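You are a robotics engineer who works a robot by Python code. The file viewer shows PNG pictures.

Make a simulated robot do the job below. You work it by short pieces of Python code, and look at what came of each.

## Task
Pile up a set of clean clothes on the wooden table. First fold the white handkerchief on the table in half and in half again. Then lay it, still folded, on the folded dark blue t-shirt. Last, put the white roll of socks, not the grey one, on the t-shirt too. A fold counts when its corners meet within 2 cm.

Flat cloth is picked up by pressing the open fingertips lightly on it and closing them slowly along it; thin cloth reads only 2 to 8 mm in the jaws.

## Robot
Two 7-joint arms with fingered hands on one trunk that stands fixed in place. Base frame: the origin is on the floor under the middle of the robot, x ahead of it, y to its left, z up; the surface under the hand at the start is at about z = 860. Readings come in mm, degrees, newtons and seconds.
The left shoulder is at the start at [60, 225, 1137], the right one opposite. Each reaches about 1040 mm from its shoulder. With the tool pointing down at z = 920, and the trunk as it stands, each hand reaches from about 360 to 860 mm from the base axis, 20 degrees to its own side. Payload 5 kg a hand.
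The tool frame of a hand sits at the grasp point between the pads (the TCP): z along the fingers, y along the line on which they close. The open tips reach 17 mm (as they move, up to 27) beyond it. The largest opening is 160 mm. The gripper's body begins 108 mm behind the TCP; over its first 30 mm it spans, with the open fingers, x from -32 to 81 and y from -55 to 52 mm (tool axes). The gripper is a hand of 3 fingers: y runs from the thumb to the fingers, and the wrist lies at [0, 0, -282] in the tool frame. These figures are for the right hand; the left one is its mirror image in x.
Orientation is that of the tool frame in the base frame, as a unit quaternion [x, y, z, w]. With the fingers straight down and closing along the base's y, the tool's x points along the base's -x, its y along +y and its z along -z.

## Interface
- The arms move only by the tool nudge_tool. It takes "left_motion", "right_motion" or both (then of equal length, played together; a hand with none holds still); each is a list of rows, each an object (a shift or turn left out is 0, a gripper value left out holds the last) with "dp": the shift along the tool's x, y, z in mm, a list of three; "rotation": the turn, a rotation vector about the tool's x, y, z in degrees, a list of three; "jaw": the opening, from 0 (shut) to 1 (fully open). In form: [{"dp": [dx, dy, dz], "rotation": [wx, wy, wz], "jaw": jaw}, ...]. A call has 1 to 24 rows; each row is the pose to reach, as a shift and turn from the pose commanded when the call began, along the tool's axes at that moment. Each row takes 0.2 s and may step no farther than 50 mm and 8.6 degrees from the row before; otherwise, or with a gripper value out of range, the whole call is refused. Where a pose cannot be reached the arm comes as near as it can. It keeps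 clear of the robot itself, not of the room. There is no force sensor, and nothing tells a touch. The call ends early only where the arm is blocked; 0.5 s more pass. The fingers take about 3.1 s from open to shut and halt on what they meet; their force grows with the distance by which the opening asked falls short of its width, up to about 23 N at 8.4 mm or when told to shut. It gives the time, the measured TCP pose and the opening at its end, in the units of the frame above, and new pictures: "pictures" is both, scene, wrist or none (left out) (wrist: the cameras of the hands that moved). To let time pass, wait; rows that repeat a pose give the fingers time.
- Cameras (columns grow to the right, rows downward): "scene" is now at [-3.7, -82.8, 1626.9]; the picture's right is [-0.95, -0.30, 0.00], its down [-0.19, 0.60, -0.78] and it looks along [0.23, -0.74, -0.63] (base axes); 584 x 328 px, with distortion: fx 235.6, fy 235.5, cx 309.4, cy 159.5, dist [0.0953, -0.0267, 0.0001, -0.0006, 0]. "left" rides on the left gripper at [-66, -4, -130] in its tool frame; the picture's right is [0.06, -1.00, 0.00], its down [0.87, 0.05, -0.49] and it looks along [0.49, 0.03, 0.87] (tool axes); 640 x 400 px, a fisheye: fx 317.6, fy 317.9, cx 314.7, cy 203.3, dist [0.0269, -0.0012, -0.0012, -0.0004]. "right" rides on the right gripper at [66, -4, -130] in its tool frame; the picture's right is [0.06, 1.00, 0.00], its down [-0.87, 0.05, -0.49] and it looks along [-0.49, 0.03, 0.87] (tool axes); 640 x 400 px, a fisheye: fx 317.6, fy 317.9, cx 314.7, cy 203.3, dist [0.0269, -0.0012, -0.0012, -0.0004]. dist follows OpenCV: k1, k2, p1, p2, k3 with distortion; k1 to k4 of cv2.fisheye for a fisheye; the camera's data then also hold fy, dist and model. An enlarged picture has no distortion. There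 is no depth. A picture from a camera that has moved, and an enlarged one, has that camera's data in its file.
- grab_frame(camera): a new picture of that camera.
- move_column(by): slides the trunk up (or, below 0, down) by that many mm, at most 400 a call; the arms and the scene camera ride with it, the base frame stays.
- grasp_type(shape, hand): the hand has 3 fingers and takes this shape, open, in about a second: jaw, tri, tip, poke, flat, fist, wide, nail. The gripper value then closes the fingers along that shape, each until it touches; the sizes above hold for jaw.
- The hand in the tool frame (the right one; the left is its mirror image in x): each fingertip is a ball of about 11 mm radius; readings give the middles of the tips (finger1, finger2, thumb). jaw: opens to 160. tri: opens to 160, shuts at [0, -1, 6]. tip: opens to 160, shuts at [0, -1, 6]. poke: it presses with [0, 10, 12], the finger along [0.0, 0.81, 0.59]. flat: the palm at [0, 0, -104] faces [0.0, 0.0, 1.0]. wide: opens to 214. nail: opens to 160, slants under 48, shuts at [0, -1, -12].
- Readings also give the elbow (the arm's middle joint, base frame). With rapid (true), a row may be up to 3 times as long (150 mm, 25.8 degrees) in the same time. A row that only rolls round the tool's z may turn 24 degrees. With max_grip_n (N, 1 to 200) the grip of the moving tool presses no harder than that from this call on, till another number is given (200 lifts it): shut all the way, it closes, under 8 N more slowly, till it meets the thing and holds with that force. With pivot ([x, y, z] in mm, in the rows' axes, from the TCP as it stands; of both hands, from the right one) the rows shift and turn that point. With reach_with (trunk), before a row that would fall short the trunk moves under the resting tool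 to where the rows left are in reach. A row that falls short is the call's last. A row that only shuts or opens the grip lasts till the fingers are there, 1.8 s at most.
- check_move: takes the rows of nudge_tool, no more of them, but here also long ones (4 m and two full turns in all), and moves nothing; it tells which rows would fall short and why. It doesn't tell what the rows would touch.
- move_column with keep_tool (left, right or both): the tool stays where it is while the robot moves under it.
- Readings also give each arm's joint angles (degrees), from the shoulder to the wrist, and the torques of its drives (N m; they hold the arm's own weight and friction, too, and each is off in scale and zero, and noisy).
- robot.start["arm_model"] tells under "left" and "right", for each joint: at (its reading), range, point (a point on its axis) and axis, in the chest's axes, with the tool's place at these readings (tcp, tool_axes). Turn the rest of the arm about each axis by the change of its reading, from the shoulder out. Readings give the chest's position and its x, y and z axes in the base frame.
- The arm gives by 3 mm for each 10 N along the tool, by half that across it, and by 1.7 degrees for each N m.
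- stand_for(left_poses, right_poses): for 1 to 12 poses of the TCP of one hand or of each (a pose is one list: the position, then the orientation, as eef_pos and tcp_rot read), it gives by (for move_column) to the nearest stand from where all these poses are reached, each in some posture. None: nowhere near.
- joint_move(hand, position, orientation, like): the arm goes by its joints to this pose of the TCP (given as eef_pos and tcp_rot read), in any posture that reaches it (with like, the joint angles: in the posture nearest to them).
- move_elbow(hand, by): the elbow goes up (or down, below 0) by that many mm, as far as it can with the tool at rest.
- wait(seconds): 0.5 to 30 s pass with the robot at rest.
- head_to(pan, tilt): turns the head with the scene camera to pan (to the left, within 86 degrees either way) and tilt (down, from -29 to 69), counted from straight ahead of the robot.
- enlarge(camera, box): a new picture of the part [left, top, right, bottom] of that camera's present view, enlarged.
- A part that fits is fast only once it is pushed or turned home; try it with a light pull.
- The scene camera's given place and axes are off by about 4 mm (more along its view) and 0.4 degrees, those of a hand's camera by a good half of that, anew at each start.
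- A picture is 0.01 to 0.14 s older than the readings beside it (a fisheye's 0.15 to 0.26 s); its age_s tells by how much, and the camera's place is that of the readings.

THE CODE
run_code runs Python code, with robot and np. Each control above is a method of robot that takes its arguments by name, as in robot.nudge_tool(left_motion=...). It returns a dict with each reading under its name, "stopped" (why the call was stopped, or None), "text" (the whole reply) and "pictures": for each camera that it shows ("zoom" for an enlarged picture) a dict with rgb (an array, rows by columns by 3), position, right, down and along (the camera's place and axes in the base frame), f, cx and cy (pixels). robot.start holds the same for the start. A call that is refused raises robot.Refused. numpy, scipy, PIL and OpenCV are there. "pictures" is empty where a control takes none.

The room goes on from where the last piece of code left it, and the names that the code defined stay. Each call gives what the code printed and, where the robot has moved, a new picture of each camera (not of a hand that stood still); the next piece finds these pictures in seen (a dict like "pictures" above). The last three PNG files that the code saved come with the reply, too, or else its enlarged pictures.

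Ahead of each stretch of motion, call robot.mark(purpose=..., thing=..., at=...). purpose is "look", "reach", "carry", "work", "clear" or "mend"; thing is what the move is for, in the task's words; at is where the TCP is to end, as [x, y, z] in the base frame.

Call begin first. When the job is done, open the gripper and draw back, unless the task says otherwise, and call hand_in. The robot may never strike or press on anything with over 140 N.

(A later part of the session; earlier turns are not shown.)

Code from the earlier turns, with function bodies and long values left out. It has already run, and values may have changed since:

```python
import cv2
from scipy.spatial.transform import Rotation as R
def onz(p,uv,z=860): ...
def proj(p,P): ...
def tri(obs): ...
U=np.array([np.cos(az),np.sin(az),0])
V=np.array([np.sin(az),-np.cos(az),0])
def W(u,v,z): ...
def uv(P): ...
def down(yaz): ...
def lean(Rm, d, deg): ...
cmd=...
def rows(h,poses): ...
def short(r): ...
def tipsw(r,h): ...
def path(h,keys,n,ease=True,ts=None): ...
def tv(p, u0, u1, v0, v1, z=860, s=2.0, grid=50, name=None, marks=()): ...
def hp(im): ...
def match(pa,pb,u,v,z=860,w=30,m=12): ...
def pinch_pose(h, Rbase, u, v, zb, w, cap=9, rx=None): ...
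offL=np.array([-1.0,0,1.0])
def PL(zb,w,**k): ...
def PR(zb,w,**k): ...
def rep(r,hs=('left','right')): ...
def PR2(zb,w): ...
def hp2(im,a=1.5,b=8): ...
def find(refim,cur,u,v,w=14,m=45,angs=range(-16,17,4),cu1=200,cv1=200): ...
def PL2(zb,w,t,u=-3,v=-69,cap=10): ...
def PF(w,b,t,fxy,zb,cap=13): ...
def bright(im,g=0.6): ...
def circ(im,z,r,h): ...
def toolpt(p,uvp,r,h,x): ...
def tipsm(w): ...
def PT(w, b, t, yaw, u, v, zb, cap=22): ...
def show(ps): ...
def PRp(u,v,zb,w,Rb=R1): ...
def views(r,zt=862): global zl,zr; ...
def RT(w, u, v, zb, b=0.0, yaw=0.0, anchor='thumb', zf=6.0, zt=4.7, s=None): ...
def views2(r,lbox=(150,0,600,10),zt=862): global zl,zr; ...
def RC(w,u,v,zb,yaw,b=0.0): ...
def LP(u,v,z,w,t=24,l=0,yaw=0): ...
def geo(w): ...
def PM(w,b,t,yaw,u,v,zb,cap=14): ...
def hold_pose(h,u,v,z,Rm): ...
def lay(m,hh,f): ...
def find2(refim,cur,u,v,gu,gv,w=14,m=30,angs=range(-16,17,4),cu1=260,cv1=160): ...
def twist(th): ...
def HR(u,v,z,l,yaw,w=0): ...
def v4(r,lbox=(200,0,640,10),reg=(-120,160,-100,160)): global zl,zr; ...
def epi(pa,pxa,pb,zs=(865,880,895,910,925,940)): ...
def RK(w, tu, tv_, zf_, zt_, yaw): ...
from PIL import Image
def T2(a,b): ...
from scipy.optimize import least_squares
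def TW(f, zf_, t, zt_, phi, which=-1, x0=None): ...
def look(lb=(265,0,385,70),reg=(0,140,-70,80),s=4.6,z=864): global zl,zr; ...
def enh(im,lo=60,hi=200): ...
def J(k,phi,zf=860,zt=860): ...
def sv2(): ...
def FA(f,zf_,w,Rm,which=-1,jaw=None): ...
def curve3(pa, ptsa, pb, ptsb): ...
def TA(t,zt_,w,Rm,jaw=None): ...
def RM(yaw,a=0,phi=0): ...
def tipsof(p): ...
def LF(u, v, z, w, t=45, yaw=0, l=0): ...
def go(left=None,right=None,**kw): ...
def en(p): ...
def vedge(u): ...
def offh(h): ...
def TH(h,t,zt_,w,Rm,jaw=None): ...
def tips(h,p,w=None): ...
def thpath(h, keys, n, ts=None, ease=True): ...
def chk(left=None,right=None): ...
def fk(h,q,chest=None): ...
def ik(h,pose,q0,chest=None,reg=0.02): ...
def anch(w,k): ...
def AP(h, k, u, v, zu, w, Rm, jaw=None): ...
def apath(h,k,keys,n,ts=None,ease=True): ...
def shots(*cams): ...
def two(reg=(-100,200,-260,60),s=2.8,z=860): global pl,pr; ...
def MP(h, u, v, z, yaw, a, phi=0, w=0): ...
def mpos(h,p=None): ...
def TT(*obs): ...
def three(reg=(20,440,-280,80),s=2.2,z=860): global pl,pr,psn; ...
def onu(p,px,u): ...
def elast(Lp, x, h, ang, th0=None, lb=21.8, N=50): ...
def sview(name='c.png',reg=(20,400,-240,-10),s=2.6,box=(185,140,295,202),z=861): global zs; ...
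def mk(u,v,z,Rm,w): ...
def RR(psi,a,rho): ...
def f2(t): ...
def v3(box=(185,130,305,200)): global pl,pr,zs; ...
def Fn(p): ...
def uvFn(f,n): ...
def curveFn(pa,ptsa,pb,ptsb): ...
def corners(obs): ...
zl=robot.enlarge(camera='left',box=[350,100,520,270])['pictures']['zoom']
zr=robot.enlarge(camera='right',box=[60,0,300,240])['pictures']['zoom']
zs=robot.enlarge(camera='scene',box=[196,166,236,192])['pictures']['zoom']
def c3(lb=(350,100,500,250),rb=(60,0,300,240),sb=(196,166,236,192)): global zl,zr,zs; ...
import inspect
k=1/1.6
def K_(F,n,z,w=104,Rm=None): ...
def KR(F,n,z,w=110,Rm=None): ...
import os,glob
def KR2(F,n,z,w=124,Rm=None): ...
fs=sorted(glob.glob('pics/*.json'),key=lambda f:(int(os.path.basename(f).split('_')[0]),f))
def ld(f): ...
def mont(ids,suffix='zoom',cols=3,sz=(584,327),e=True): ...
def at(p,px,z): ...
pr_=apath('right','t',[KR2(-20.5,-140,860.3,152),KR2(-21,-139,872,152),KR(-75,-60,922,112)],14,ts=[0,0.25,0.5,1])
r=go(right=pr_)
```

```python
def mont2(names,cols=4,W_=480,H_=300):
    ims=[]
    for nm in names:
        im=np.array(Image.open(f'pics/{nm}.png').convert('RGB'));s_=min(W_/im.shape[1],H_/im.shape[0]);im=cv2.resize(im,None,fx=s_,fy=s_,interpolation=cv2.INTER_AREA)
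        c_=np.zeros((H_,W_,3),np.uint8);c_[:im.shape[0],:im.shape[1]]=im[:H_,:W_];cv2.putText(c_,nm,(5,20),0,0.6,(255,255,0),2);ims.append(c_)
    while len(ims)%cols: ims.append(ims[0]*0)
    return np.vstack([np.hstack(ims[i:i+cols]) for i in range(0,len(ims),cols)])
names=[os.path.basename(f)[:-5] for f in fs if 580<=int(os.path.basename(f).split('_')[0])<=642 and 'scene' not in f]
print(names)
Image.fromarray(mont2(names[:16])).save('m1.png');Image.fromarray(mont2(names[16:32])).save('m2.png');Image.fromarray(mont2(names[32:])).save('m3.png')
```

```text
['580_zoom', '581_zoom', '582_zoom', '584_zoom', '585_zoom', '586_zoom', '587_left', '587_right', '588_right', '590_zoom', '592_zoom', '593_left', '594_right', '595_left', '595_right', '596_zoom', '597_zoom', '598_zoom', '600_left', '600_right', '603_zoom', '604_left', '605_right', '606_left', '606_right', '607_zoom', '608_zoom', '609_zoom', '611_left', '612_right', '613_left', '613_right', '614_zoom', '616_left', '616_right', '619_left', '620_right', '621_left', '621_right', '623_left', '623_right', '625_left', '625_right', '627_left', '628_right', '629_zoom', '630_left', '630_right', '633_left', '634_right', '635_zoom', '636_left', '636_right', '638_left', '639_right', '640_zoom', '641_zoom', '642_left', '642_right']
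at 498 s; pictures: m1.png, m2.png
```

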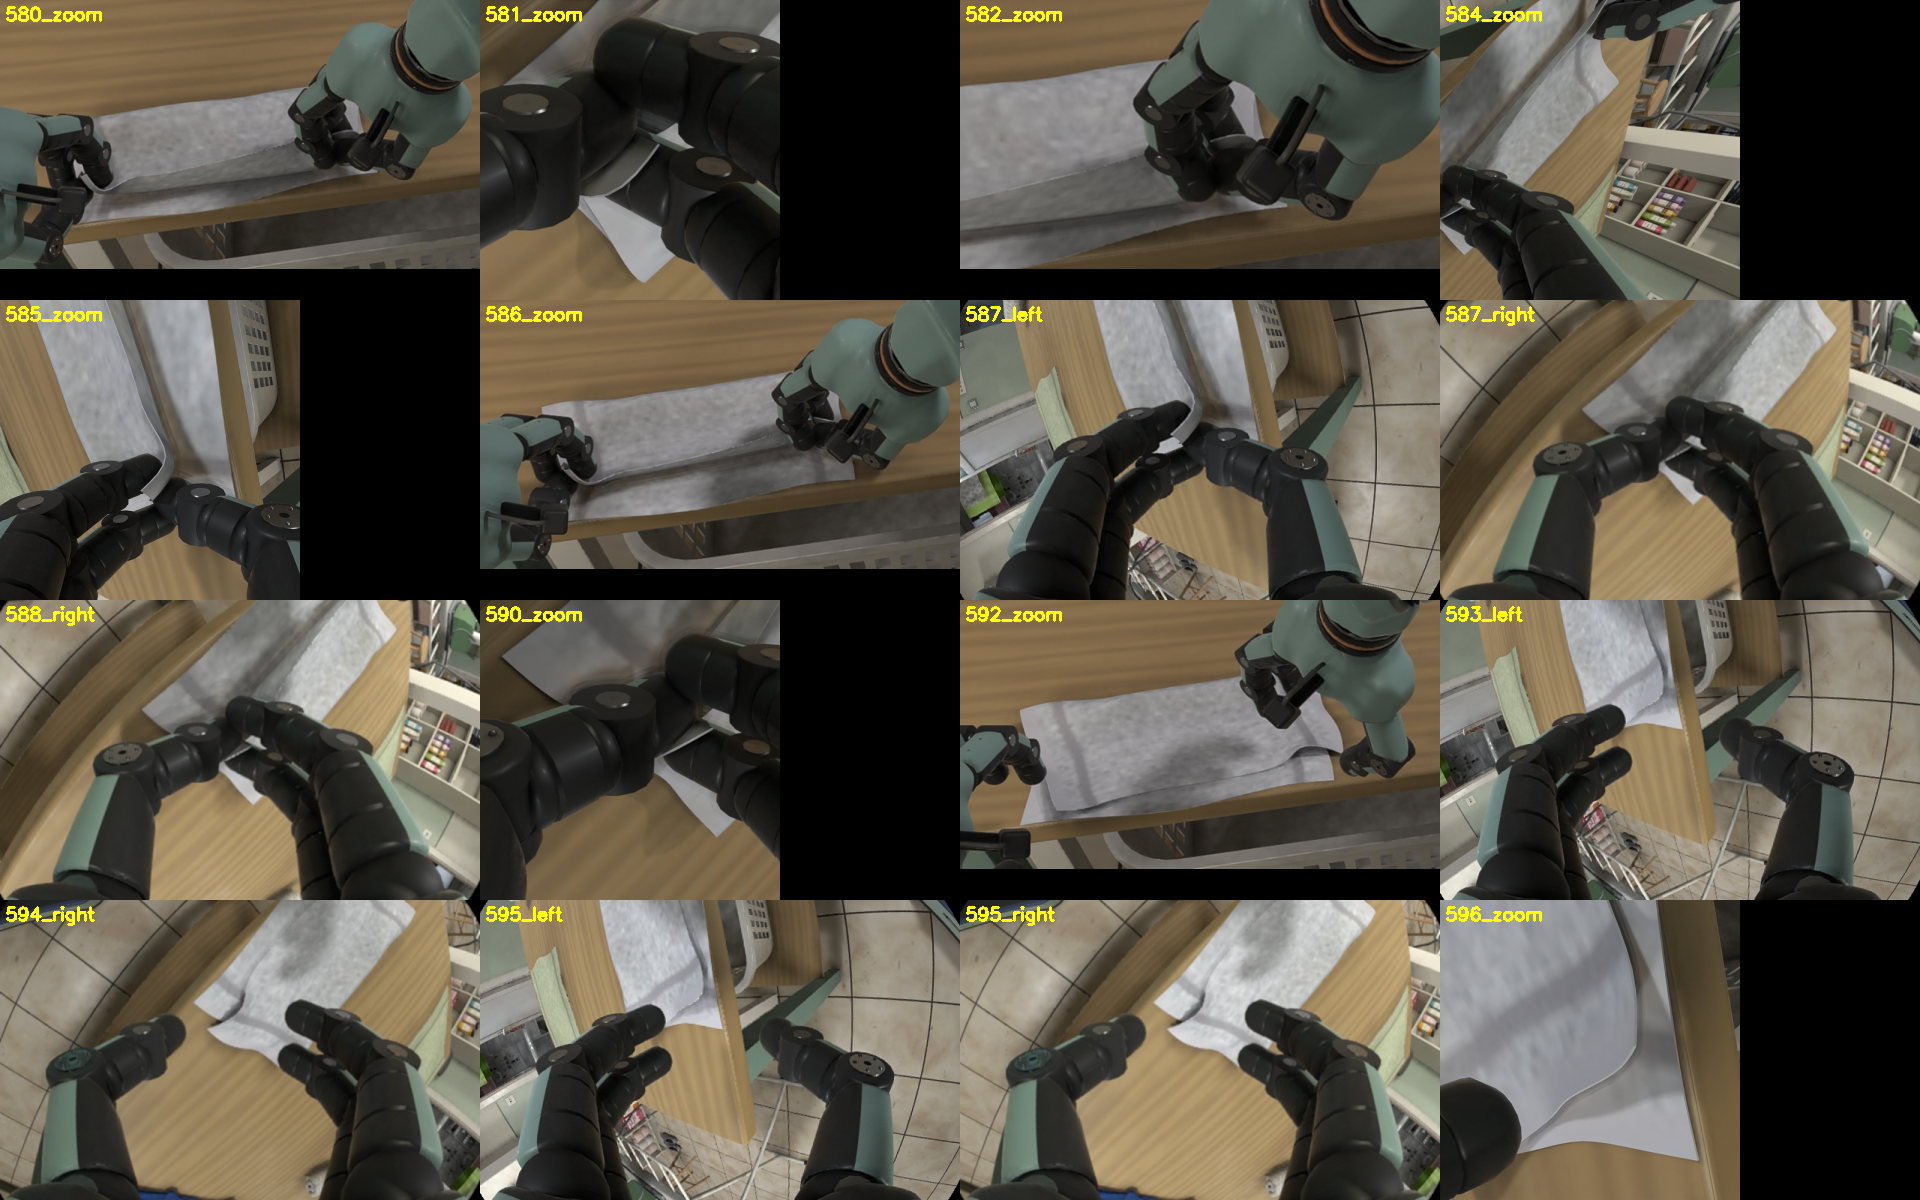

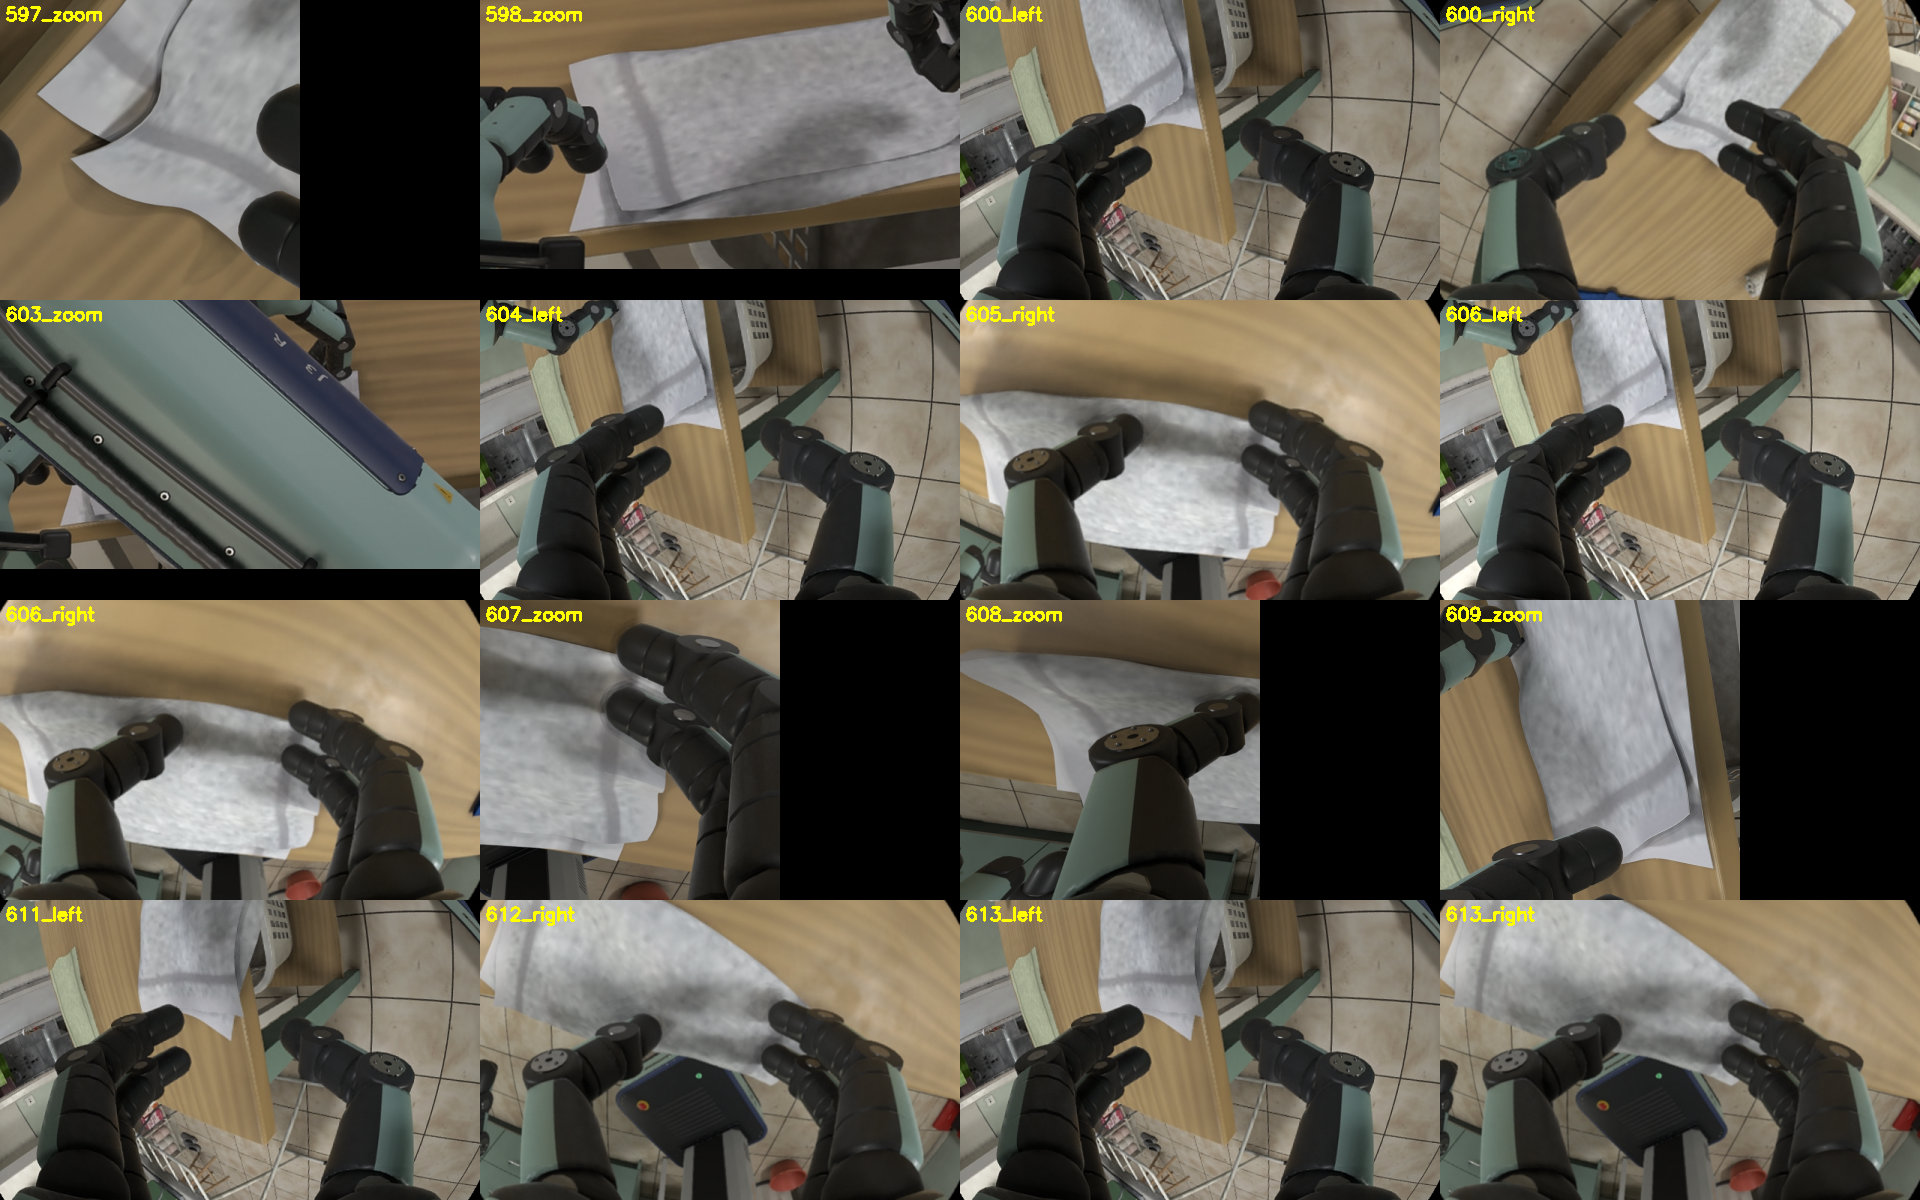

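```python
def toolpose(d,h):
    # tool pose from a hand camera's data
    Rc=np.stack([d['right'],d['down'],d['along']],1)
    if h=='left': Rt=np.array([[0.06,-1,0],[0.87,0.05,-0.49],[0.49,0.03,0.87]]).T;pt=np.array([-66,-4,-130.])
    else: Rt=np.array([[0.06,1,0],[-0.87,0.05,-0.49],[-0.49,0.03,0.87]]).T;pt=np.array([66,-4,-130.])
    Rm=R.from_matrix(Rc)*R.from_matrix(Rt).inv()
    return d['position']-Rm.apply(pt),Rm
def uvd(x): return np.round([x@U,x@V,x[2]],2)
for f in fs:
    nm=os.path.basename(f)[:-5];i=int(nm.split('_')[0])
    if 636<=i<=712 and nm.endswith(('left','right')):
        h=nm.split('_')[1];p_,Rm=toolpose(ld(f),h)
        print(nm,np.ravel(uv(p_)).round(0),round(p_[2]),'z',uvd(Rm.apply([0,0,1])),'y',uvd(Rm.apply([0,1,0])))
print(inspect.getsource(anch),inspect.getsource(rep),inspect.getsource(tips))
```

```text
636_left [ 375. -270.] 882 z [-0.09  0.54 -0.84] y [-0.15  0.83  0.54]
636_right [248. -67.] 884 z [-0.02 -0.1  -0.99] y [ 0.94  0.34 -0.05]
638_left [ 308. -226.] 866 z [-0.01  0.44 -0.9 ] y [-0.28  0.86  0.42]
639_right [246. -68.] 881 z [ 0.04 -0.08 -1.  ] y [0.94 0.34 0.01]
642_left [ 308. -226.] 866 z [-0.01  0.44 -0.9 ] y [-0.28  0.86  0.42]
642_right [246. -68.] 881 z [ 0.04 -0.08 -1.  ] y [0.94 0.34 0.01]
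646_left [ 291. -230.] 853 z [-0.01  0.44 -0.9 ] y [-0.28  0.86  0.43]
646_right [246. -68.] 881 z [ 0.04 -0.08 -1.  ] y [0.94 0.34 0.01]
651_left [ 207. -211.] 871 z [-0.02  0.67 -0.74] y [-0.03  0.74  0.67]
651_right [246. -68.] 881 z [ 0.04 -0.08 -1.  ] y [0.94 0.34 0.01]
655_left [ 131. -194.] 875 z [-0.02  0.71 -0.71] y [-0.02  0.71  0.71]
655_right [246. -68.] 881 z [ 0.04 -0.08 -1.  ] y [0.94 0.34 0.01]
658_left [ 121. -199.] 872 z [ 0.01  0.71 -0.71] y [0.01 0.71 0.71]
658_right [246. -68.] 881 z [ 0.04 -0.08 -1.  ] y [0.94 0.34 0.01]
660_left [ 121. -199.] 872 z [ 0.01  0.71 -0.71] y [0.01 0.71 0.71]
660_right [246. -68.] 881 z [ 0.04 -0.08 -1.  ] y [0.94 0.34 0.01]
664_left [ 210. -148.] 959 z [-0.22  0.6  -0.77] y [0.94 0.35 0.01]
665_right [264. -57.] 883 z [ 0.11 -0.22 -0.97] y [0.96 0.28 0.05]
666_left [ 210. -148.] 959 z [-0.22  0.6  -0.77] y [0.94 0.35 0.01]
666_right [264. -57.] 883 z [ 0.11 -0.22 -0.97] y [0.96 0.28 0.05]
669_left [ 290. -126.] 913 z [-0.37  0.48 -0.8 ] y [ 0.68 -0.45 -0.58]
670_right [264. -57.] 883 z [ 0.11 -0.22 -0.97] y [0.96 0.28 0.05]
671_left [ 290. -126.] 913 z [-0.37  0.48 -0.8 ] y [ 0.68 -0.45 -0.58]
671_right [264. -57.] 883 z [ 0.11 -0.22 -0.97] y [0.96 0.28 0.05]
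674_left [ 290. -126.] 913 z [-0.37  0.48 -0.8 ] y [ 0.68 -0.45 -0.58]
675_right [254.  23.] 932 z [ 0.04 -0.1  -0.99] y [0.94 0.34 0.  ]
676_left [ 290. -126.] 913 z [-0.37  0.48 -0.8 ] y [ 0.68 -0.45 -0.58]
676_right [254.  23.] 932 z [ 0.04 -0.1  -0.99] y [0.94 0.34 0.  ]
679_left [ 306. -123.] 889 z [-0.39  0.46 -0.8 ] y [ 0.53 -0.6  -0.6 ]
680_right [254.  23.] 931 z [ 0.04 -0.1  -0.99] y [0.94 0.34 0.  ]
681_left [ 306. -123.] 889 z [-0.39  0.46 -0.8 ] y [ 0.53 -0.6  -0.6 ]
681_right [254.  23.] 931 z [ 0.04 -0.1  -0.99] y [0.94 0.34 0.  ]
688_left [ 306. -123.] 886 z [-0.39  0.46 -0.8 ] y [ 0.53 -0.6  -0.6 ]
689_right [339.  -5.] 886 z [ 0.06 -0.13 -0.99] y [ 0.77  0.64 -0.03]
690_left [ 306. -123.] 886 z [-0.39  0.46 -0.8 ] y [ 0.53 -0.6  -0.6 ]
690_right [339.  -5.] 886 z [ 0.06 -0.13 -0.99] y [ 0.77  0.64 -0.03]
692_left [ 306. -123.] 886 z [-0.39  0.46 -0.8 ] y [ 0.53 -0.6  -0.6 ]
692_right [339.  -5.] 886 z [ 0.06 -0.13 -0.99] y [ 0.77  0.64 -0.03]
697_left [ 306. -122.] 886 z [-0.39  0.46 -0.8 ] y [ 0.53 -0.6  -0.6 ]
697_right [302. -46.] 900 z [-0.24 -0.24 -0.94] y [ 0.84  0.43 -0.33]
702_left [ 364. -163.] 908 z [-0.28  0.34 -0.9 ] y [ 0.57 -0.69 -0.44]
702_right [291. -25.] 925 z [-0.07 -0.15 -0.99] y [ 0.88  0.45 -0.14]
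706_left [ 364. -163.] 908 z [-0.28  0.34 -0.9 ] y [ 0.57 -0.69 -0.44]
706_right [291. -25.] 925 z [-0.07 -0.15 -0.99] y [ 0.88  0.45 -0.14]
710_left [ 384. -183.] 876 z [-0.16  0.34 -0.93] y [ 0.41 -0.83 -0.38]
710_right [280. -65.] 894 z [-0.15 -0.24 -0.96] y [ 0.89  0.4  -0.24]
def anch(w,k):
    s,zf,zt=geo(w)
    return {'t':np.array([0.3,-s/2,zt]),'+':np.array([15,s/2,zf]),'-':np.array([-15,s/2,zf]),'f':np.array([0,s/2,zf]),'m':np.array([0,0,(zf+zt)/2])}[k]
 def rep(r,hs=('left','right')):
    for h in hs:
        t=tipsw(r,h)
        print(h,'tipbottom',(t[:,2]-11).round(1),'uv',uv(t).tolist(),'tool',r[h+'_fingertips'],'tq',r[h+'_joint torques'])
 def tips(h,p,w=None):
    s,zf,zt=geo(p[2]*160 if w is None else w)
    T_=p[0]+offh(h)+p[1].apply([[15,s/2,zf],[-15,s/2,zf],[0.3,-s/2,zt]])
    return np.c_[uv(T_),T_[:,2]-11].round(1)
at 498 s; pictures: none, as the robot has not moved
```

```python
am=robot.start['arm_model']
ang=np.radians(-14.4);F2=np.array([np.cos(ang),np.sin(ang)]);n2=np.array([-np.sin(ang),np.cos(ang)]);A2=np.array([362,-222.])
def G(F,n): return A2+F*F2+n*n2
q=np.array(r['left_joint angles'])
for nm,(uvp,z,Rm) in {'wait':(G(25,-25),850,RR(-80,45,0)),'pinch':(G(-36,12),886,RR(-80,45,0)),'mid':(G(-140,15),955,RR(-76,58,90)),'end':(G(-235,15),905,RR(-66,55,130)),'end2':(G(-240,15),890,RR(-70,50,160))}.items():
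    ps=AP('left','m',uvp[0],uvp[1],z-11,0,Rm)
    q,e=ik('left',(ps[0]+offL,Rm),q);print(nm,uvp.round(),q.round(),round(e,1),'y',uvd(Rm.apply([0,1,0])),'z',uvd(Rm.apply([0,0,1])),'wrist',np.ravel(uv(ps[0]-Rm.apply([0,0,282]))).round())
```

```text
wait [ 380. -252.] [   5.   71.   39.  115. -159.   56.   84.] 0.0 y [0.12 0.7  0.71] z [ 0.12  0.7  -0.71] wrist [ 346. -450.]
pinch [ 330. -201.] [  -4.   72.   42.  108. -149.   58.   80.] 0.0 y [0.12 0.7  0.71] z [ 0.12  0.7  -0.71] wrist [ 296. -399.]
mid [ 230. -173.] [ -38.   63.   17.  110. -155.   59.   29.] 0.0 y [-0.97  0.24  0.  ] z [ 0.21  0.82 -0.53] wrist [ 172. -406.]
end [ 138. -149.] [ -56.   75.   12.   93. -132.   61.  -13.] 0.0 y [-0.85 -0.03 -0.53] z [ 0.33  0.75 -0.57] wrist [  44. -362.]
end2 [ 133. -148.] [ -58.   74.    7.   92. -125.   49.  -43.] 0.0 y [-0.53 -0.45 -0.72] z [ 0.26  0.72 -0.64] wrist [  59. -352.]
at 498 s; pictures: none, as the robot has not moved
```

```python
pf=uvFn(-62,-62)
robot.mark(purpose='mend',thing='white handkerchief',at=list(map(float,AP('right','f',pf[0],pf[1],864,104,RM(-20.6))[0])))
pr_=apath('right','f',[(pf[0]-8,pf[1]+25,915,106,RM(-40,0,2)),(pf[0],pf[1],885,104,RM(-20.6)),(pf[0],pf[1],863.3,104,RM(-20.6))],24,ts=[0,0.5,0.78,1])
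c=cmd['left']
def TW_(u,v,z,Rm,w): return (W(u,v,z)-offL,Rm,w/160)
print(np.ravel(uv(c[0])),c[0][2])
pl_=path('left',[TW_(415,-262,900,RR(-110,28,-155),80),TW_(420,-290,890,RR(-98,38,-95),50),TW_(410,-290,872,RR(-88,43,-35),34)],24,ease=False,ts=[0,0.22,0.61,1])
for q_ in pl_[::3]: print(tips('left',q_).tolist())
chk(left=pl_,right=pr_)
```

```text
right max step 9.1 6.8
[ 392.8 -177. ] 872.6911680320828
left max step 22.6 5.7
[[411.5, -252.7, 841.4], [437.0, -237.1, 839.8], [368.5, -148.7, 889.4]]
[[432.5, -293.5, 856.8], [455.6, -274.7, 860.5], [378.1, -212.7, 905.4]]
[[444.4, -302.6, 860.2], [462.8, -280.6, 869.1], [378.5, -244.6, 902.9]]
[[453.1, -302.7, 861.5], [464.7, -278.5, 875.0], [379.2, -267.2, 893.8]]
[[456.5, -299.0, 862.5], [460.2, -274.6, 879.6], [382.1, -283.7, 882.9]]
[[455.0, -293.3, 864.6], [450.3, -270.2, 883.2], [384.6, -293.9, 871.6]]
[[451.5, -287.9, 866.7], [438.5, -267.2, 884.1], [387.7, -300.7, 859.8]]
[[444.4, -282.3, 867.0], [424.2, -265.5, 881.6], [392.1, -303.6, 849.3]]
every row is in reach
left fingertips at the last pose, as now bent (base frame): [[649.0, -121.0, 910.0], [657.0, -95.0, 897.0], [548.0, -106.0, 833.0]]
right fingertips at the last pose, as now bent (base frame): [[632.0, -314.0, 875.0], [644.0, -342.0, 875.0], [512.0, -380.0, 876.0]]
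at 498 s; pictures: scene
```

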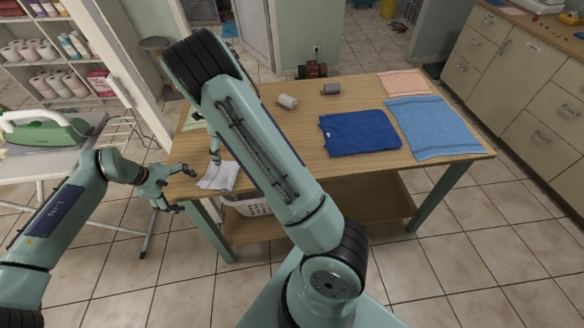

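```python
r=go(left=pl_,right=pr_);rep(r,['left','right']);print(r['left_joint angles'],r['right_joint angles'])
zs=robot.enlarge(camera='scene',box=[150,135,270,215])['pictures']['zoom'];Image.fromarray(cv2.resize(zs['rgb'],None,fx=1.6,fy=1.6,interpolation=cv2.INTER_CUBIC)).save('c.png')
```

```text
left err [-2.2  0.4  2. ] [ 0.1 -0.1  0.1] width 35.6
right err [1.4 1.  1.6] [ 0.2  0.  -0.2] width 105.0
left tipbottom [879.5 867.  844.1] uv [[414.4, -263.9], [437.6, -277.7], [392.9, -306.0]] tool [[-15.0, 28.5, 5.8], [14.7, 27.2, 6.2], [0.4, -28.4, 2.5]] tq [-6.2, -19.53, 10.6, -3.97, -0.97, -0.75, -0.1]
right tipbottom [863.8 864.8 865.9] uv [[287.5, -116.6], [277.5, -88.1], [164.6, -147.3]] tool [[15.4, 61.9, 6.8], [-14.8, 62.7, 5.7], [0.5, -63.9, 4.6]] tq [-9.04, -13.75, 2.03, -6.17, -0.4, 0.18, 0.02]
[22.5, 74.3, 55.5, 119.3, -148.5, 57.1, 88.8] [-10.5, 40.1, -32.0, 103.0, -9.7, 42.3, -48.6]
at 503 s; pictures: scene, right, left, c.png
```

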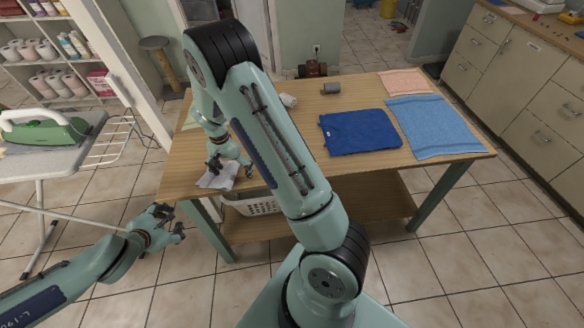

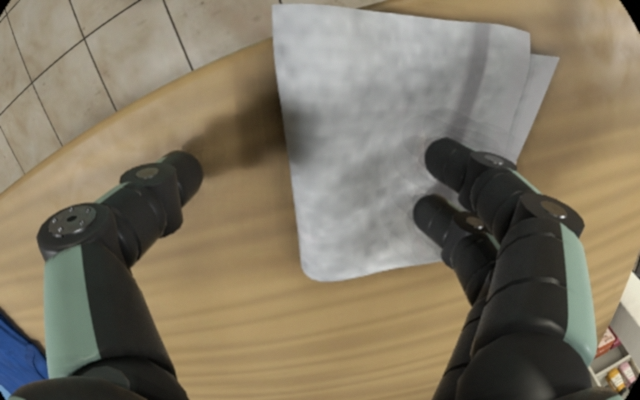

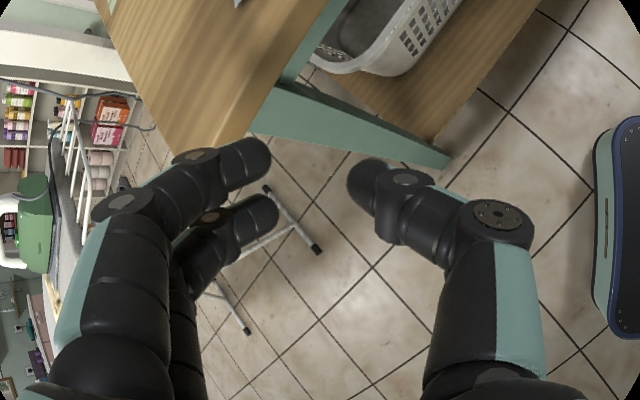

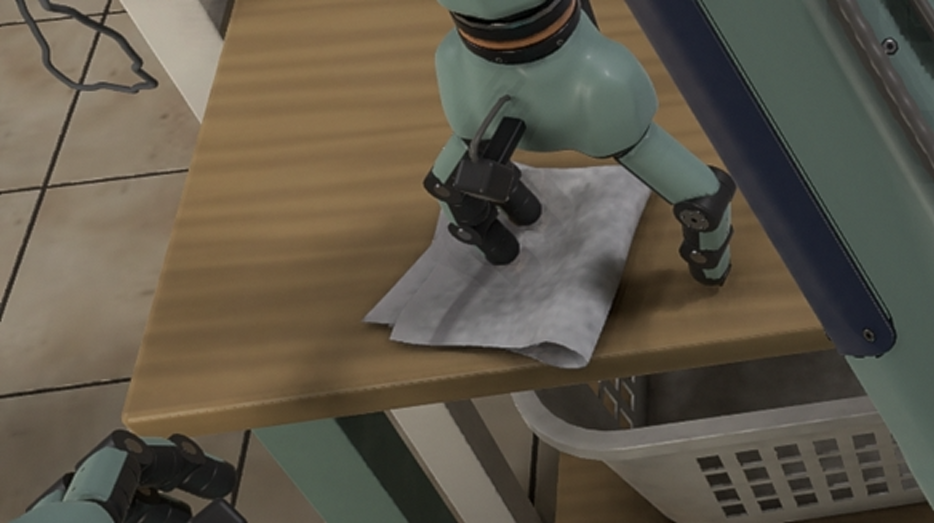

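```python
pg=G(-62.2,79.3)
robot.mark(purpose='mend',thing='white handkerchief',at=list(map(float,AP('right','f',pg[0],pg[1],863.3,104,RM(14.4))[0])))
pr_=apath('right','f',[(pg[0],pg[1],863.3,104,RM(14.4))],14)
RL=RR(-80,56,0)
def KL(F,n,z,w,Rm=None):
    g_=G(F,n);return (g_[0],g_[1],z,w,RL if Rm is None else Rm)
pl_=apath('left','t',[KL(45,-35,832,44)],14)
print(tips('left',pl_[-1]))
chk(left=pl_,right=pr_)
r=go(left=pl_,right=pr_);rep(r,['left','right']);print(r['left_joint angles'],r['right_joint angles'])
zs=robot.enlarge(camera='scene',box=[185,160,245,200])['pictures']['zoom'];Image.fromarray(cv2.resize(enh(zs['rgb']),None,fx=1.6,fy=1.6,interpolation=cv2.INTER_CUBIC)).save('c.png')
```

```text
right max step 3.6 3.1
left max step 3.5 2.9
[[ 417.9 -232.7  885.4]
 [ 388.3 -227.5  885.4]
 [ 396.9 -267.1  832. ]]
left hand would fall short: row 9, 10, 11, 12, 13, 14 (row 9: joint 5 at its end (1 is at the shoulder); short by 6.0 mm and 5.0 degrees; another posture of the arm reaches the last pose; with reach_with the robot looks for a place from which the rows are in reach)
left fingertips at the last pose, as now bent (base frame): [[623.0, -163.0, 894.0], [641.0, -139.0, 893.0], [605.0, -131.0, 847.0]]
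right fingertips at the last pose, as now bent (base frame): [[631.0, -275.0, 875.0], [657.0, -290.0, 875.0], [576.0, -389.0, 876.0]]
left err [-9.1 15.9  2.1] [-5.6 13.1  7.2] width 40.8
right err [-11.9  -8.1   0.8] [  0.3   0.2 -11.6] width 104.9
['left hand out of reach, approached as far as the arm can: row 9 (row 9: joint 5 at its end (1 is at the shoulder); short by 6.0 mm and 5.0 degrees)']
left tipbottom [884.1 878.6 837.1] uv [[401.3, -242.6], [428.7, -251.9], [392.6, -285.1]] tool [[-15.3, 30.7, 6.3], [14.2, 30.9, 5.7], [-0.8, -31.6, 4.4]] tq [-6.71, -21.01, 10.64, -3.63, -1.14, -0.47, -0.11]
right tipbottom [863.1 864.1 865. ] uv [[307.0, -135.0], [309.2, -104.9], [182.0, -114.1]] tool [[15.4, 61.9, 6.8], [-14.8, 62.7, 5.7], [0.5, -63.9, 4.6]] tq [-10.43, -14.46, 3.4, -6.94, -0.39, 0.46, 0.17]
[18.0, 74.3, 50.4, 119.9, -163.2, 60.4, 86.3] [-6.6, 40.8, -25.1, 99.0, -16.8, 45.0, -66.1]
at 505 s; pictures: scene, right, left, c.png
```

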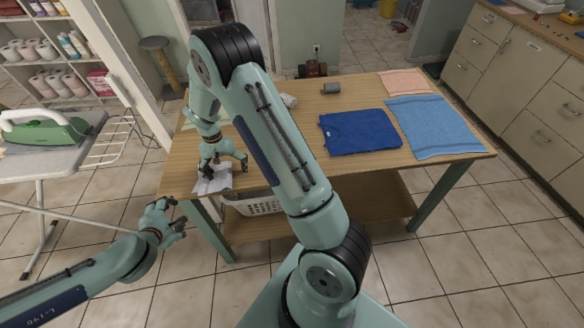

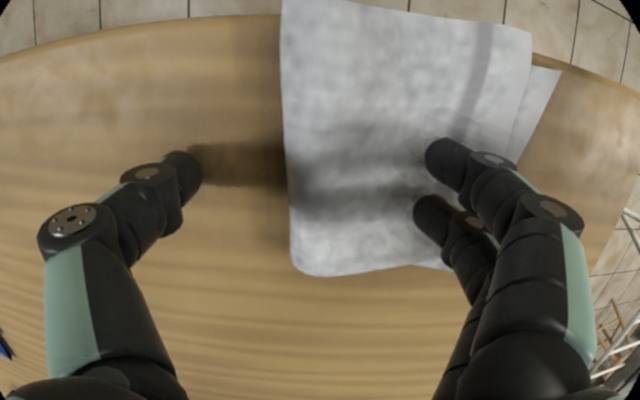

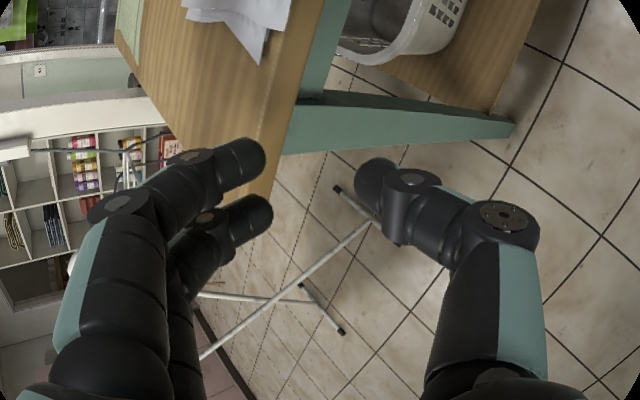

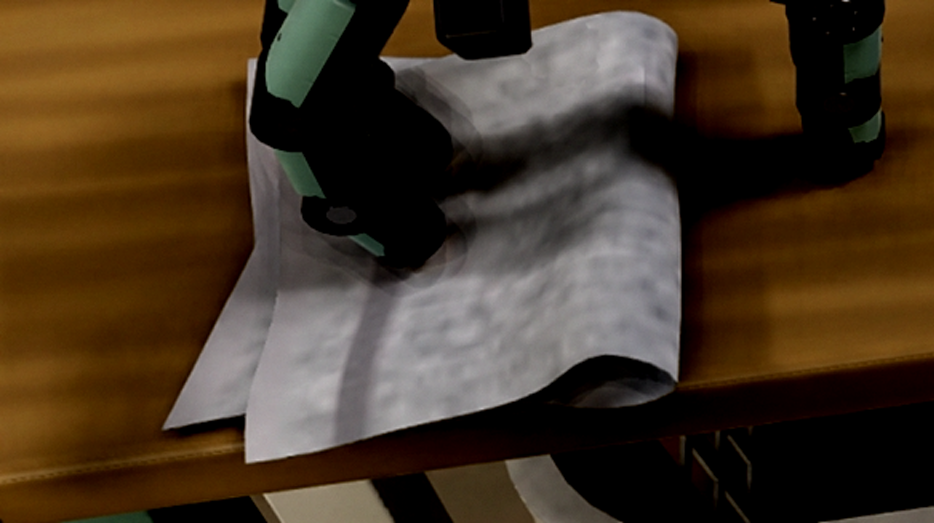

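```python
q0=np.array(r['left_joint angles']);print(r['left_elbow'])
def ikj3(h,pose,q0,j3):
    lo,hi=np.array(am[h]['range']).T
    def res(q):
        p,Rm,_=fk(h,q);return np.r_[p-pose[0],np.degrees((Rm.inv()*pose[1]).as_rotvec())*4,1.0*(q[2]-j3),0.005*(q-q0)]
    s=least_squares(res,q0);return s.x,np.linalg.norm(s.fun[:6])
for yaw,a in ((-80,56),(-80,45),(-95,50),(-110,50)):
    Rm=RR(yaw,a,0);ps=AP('left','t',*KL(-3,8,845,40,Rm))
    for j3 in (10,30,50,70,90):
        q,e=ikj3('left',(ps[0]+offL,Rm),q0,j3);print(yaw,a,j3,q.round(),round(e,1),'elbow z',fk('left',q)[2][3][2].round())
```

```text
[444.7, 338.9, 1192.2]
-80 56 10 [ -23.   63.   10.  112. -178.   50.  131.] 0.0 elbow z 1337.0
-80 56 30 [  -6.   69.   30.  112. -173.   57.  104.] 0.0 elbow z 1275.0
-80 56 50 [   9.   81.   50.  112. -173.   67.   76.] 0.0 elbow z 1167.0
-80 56 70 [  22.  103.   70.  112. -181.   82.   42.] 0.0 elbow z 1009.0
-80 56 90 [  27.  130.   90.  112. -195.   94.    6.] 0.0 elbow z 865.0
-80 45 10 [ -25.   61.   10.  106. -151.   32.  118.] 0.0 elbow z 1354.0
-80 45 30 [ -10.   66.   30.  106. -146.   44.   91.] 0.0 elbow z 1299.0
-80 45 50 [   4.   77.   50.  106. -150.   61.   67.] 0.0 elbow z 1206.0
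-80 45 70 [  15.   96.   70.  106. -163.   82.   40.] 0.0 elbow z 1071.0
-80 45 90 [  19.  119.   90.  106. -184.  102.    9.] 0.0 elbow z 933.0
-95 50 10 [ -19.   60.   10.  107. -187.   26.  137.] 0.0 elbow z 1344.0
-95 50 30 [  -3.   65.   30.  107. -162.   30.   96.] 0.0 elbow z 1287.0
-95 50 50 [  11.   77.   50.  107. -151.   44.   61.] 0.0 elbow z 1192.0
-95 50 70 [  22.   96.   70.  107. -154.   64.   30.] 0.0 elbow z 1053.0
-95 50 90 [  26.  120.   90.  107. -168.   86.   -1.] 0.0 elbow z 915.0
-110 50 10 [ -14.   61.   10.  102. -236.   15.  178.] 0.0 elbow z 1332.0
-110 50 30 [   0.   66.   30.  102. -156.   10.   88.] 0.0 elbow z 1278.0
-110 50 50 [  14.   76.   50.  102. -124.   26.   33.] 0.0 elbow z 1190.0
-110 50 70 [  24.   94.   70.  102. -130.   50.    7.] 0.0 elbow z 1064.0
-110 50 90 [  28.  116.   90.  102. -147.   76.  -17.] 0.0 elbow z 937.0
at 505 s; pictures: none, as the robot has not moved
```

```python
RL=RR(-95,50,0)
pr_=apath('right','f',[(pg[0],pg[1],863.3,104,RM(14.4))],8)
pl_=apath('left','t',[KL(48,-25,834,44)],8)
print(tips('left',pl_[-1]))
x=chk(left=pl_,right=pr_)
if 'every row is in reach' in x['text']:
    r=go(left=pl_,right=pr_);rep(r,['left','right']);print(r['left_joint angles'],r['right_joint angles'])
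    c3(lb=(130,0,330,200),rb=(430,0,600,170),sb=(185,165,235,198))
```

```text
right max step 2.3 1.8
left max step 4.6 4.0
[[ 413.2 -214.2  883.2]
 [ 383.3 -216.8  883.2]
 [ 402.3 -258.2  834. ]]
every row is in reach
left fingertips at the last pose, as now bent (base frame): [[630.0, -174.0, 893.0], [654.0, -156.0, 893.0], [616.0, -133.0, 846.0]]
right fingertips at the last pose, as now bent (base frame): [[630.0, -274.0, 874.0], [656.0, -289.0, 875.0], [576.0, -389.0, 876.0]]
left err [ 0.2  1.9 -0.1] [-0.3 -0.2 -0. ] width 44.0
right err [-0.6  0.9  0.9] [-0.1 -0.3  0.1] width 104.2
left tipbottom [880.8 881.5 831.5] uv [[385.0, -217.2], [415.3, -214.1], [403.8, -258.9]] tool [[-15.4, 31.7, 7.1], [15.0, 32.6, 7.0], [-0.4, -33.8, 5.3]] tq [-6.71, -22.57, 9.76, -5.26, -0.96, -0.43, 0.0]
right tipbottom [863.6 864.8 865.1] uv [[317.9, -146.1], [324.5, -116.1], [198.3, -99.9]] tool [[15.2, 63.4, 6.2], [-15.5, 62.3, 5.2], [0.5, -63.9, 4.6]] tq [-11.01, -15.09, 3.06, -5.96, -0.35, 0.12, 0.12]
[15.7, 70.6, 44.8, 112.6, -155.6, 36.8, 70.3] [-5.6, 41.5, -22.1, 97.2, -20.4, 45.9, -74.2]
at 507 s; pictures: scene, right, left, a.png, b.png, c.png
```

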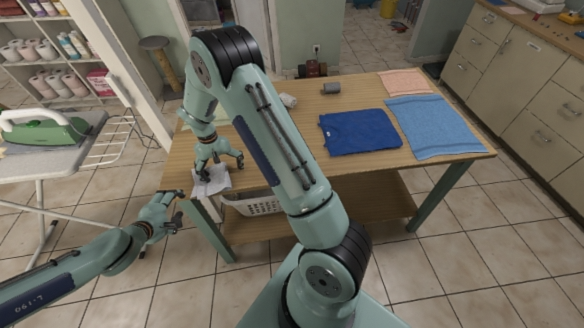

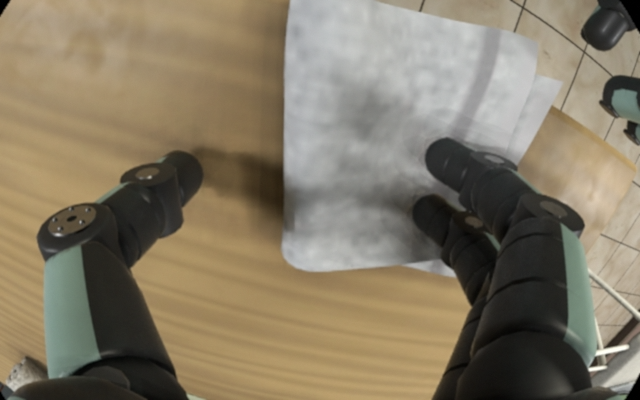

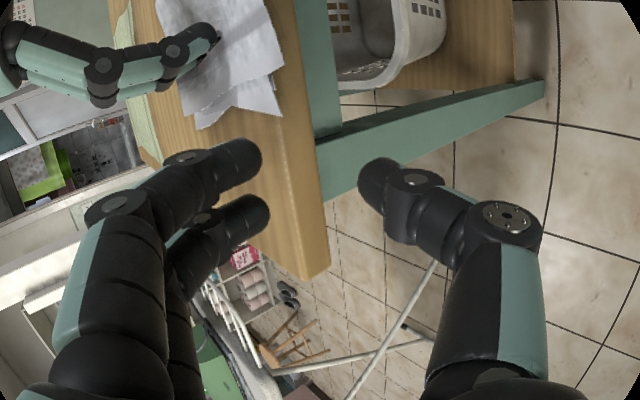

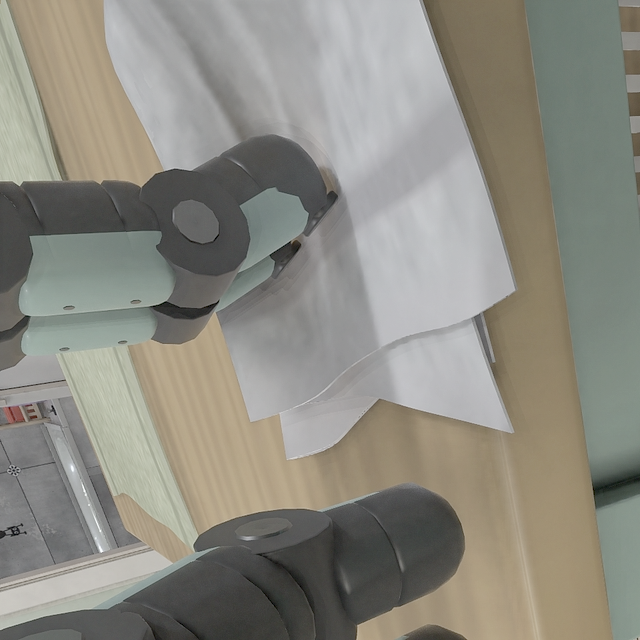

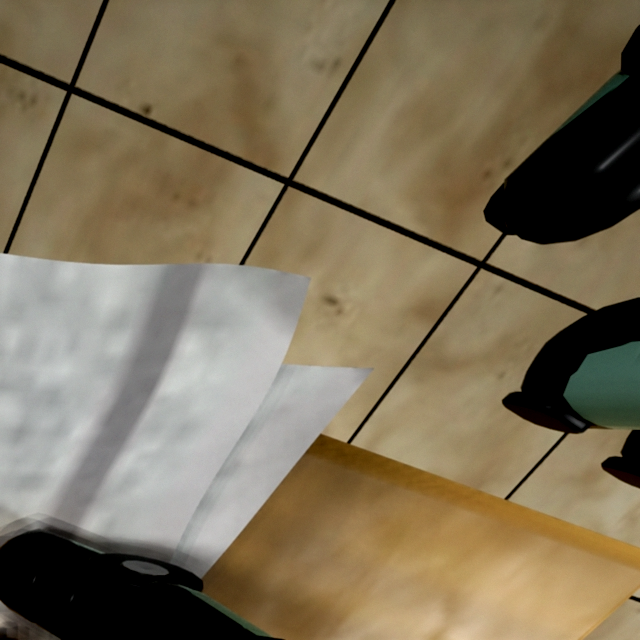

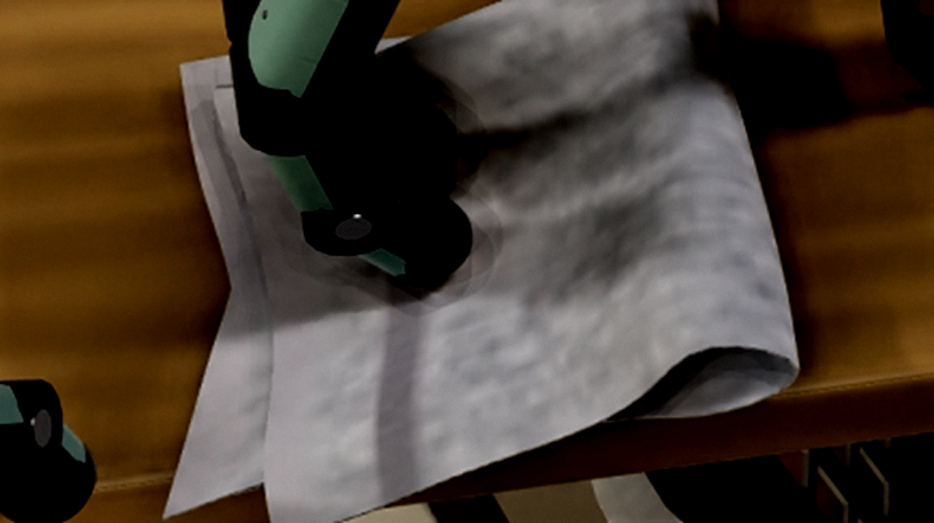

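```python
P=corners({'A':[(zl,(513,433)),(zr,(373,369)),(zs,(163*k,518*k))],'D':[(zl,(516,292)),(zr,(309,277))]})
def Gi(p): d=np.array(p[:2])-A2;return np.round([d@F2,d@n2],1)
for nm in P: print(nm,Gi(P[nm]))
for z in (858,861,863): print('C',z,Gi(np.ravel(uv(onz(zl,np.array([(495,362)],float),z)[0]))))
z_=robot.enlarge(camera='left',box=[240,50,310,130])['pictures']['zoom'];Image.fromarray(enh(z_['rgb'],40,190)).save('a.png')
```

```text
A ([372.4, -212.1], 865.3, [1.4, 1.1, 0.3]) [-16.0, -197.1]
D ([345.9, -221.4], 865.6, [1.9, 1.9]) [-44.1, -196.5]
{'AD': (28.1, 28.1)}
A [ 7.6 12.2]
D [-15.7  -3.4]
C 858 [-7.7 24.8]
C 861 [-6.9 19.9]
C 863 [-6.4 16.7]
at 507 s; pictures: a.png
```

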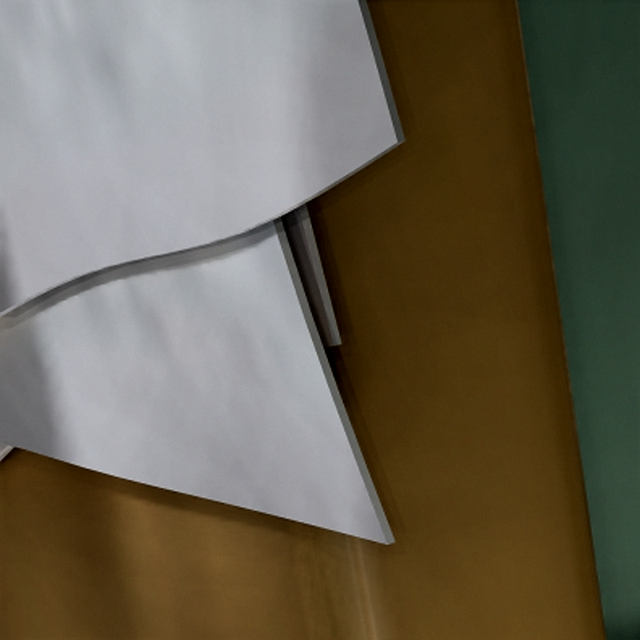

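```python
Ry=RM(14.4)
p1=(pg[0],pg[1]-11);p2=G(-92,104)
pr_=apath('right','f',[(p1[0],p1[1],863.3,104,Ry)],5)
r=go(right=pr_)
pr_=apath('right','f',[(p1[0]-1,p1[1]+1,878,104,Ry),(p2[0]+2,p2[1]-2,886,104,Ry),(p2[0],p2[1],876,104,Ry),(p2[0],p2[1],863.5,104,Ry)],11,ts=[0,0.22,0.6,0.78,1])
r=go(right=pr_);rep(r,['left','right'])
c3(lb=(170,0,330,160),rb=(430,0,600,170),sb=(185,169,235,202))
```

```text
right max step 2.7 0.0
right err [1.2 0.6 1.1] [-0.2 -0.4  0.1] width 104.0
right max step 17.8 0.0
right err [ 0.4  1.  -0. ] [-0.2 -0.3  0.1] width 104.2
left tipbottom [880.8 881.5 831.5] uv [[385.0, -216.9], [415.2, -213.7], [403.7, -258.6]] tool [[-15.4, 31.7, 7.1], [15.0, 32.6, 7.0], [-0.4, -33.8, 5.3]] tq [-7.01, -21.57, 9.9, -4.37, -0.87, -0.47, -0.15]
right tipbottom [862.8 864.  864.5] uv [[295.9, -114.1], [302.6, -84.1], [176.4, -67.9]] tool [[15.2, 63.4, 6.2], [-15.5, 62.3, 5.2], [0.5, -63.9, 4.6]] tq [-10.13, -16.12, 3.28, -6.84, -0.2, 0.14, 0.1]
at 511 s; pictures: scene, right, a.png, b.png, c.png
```

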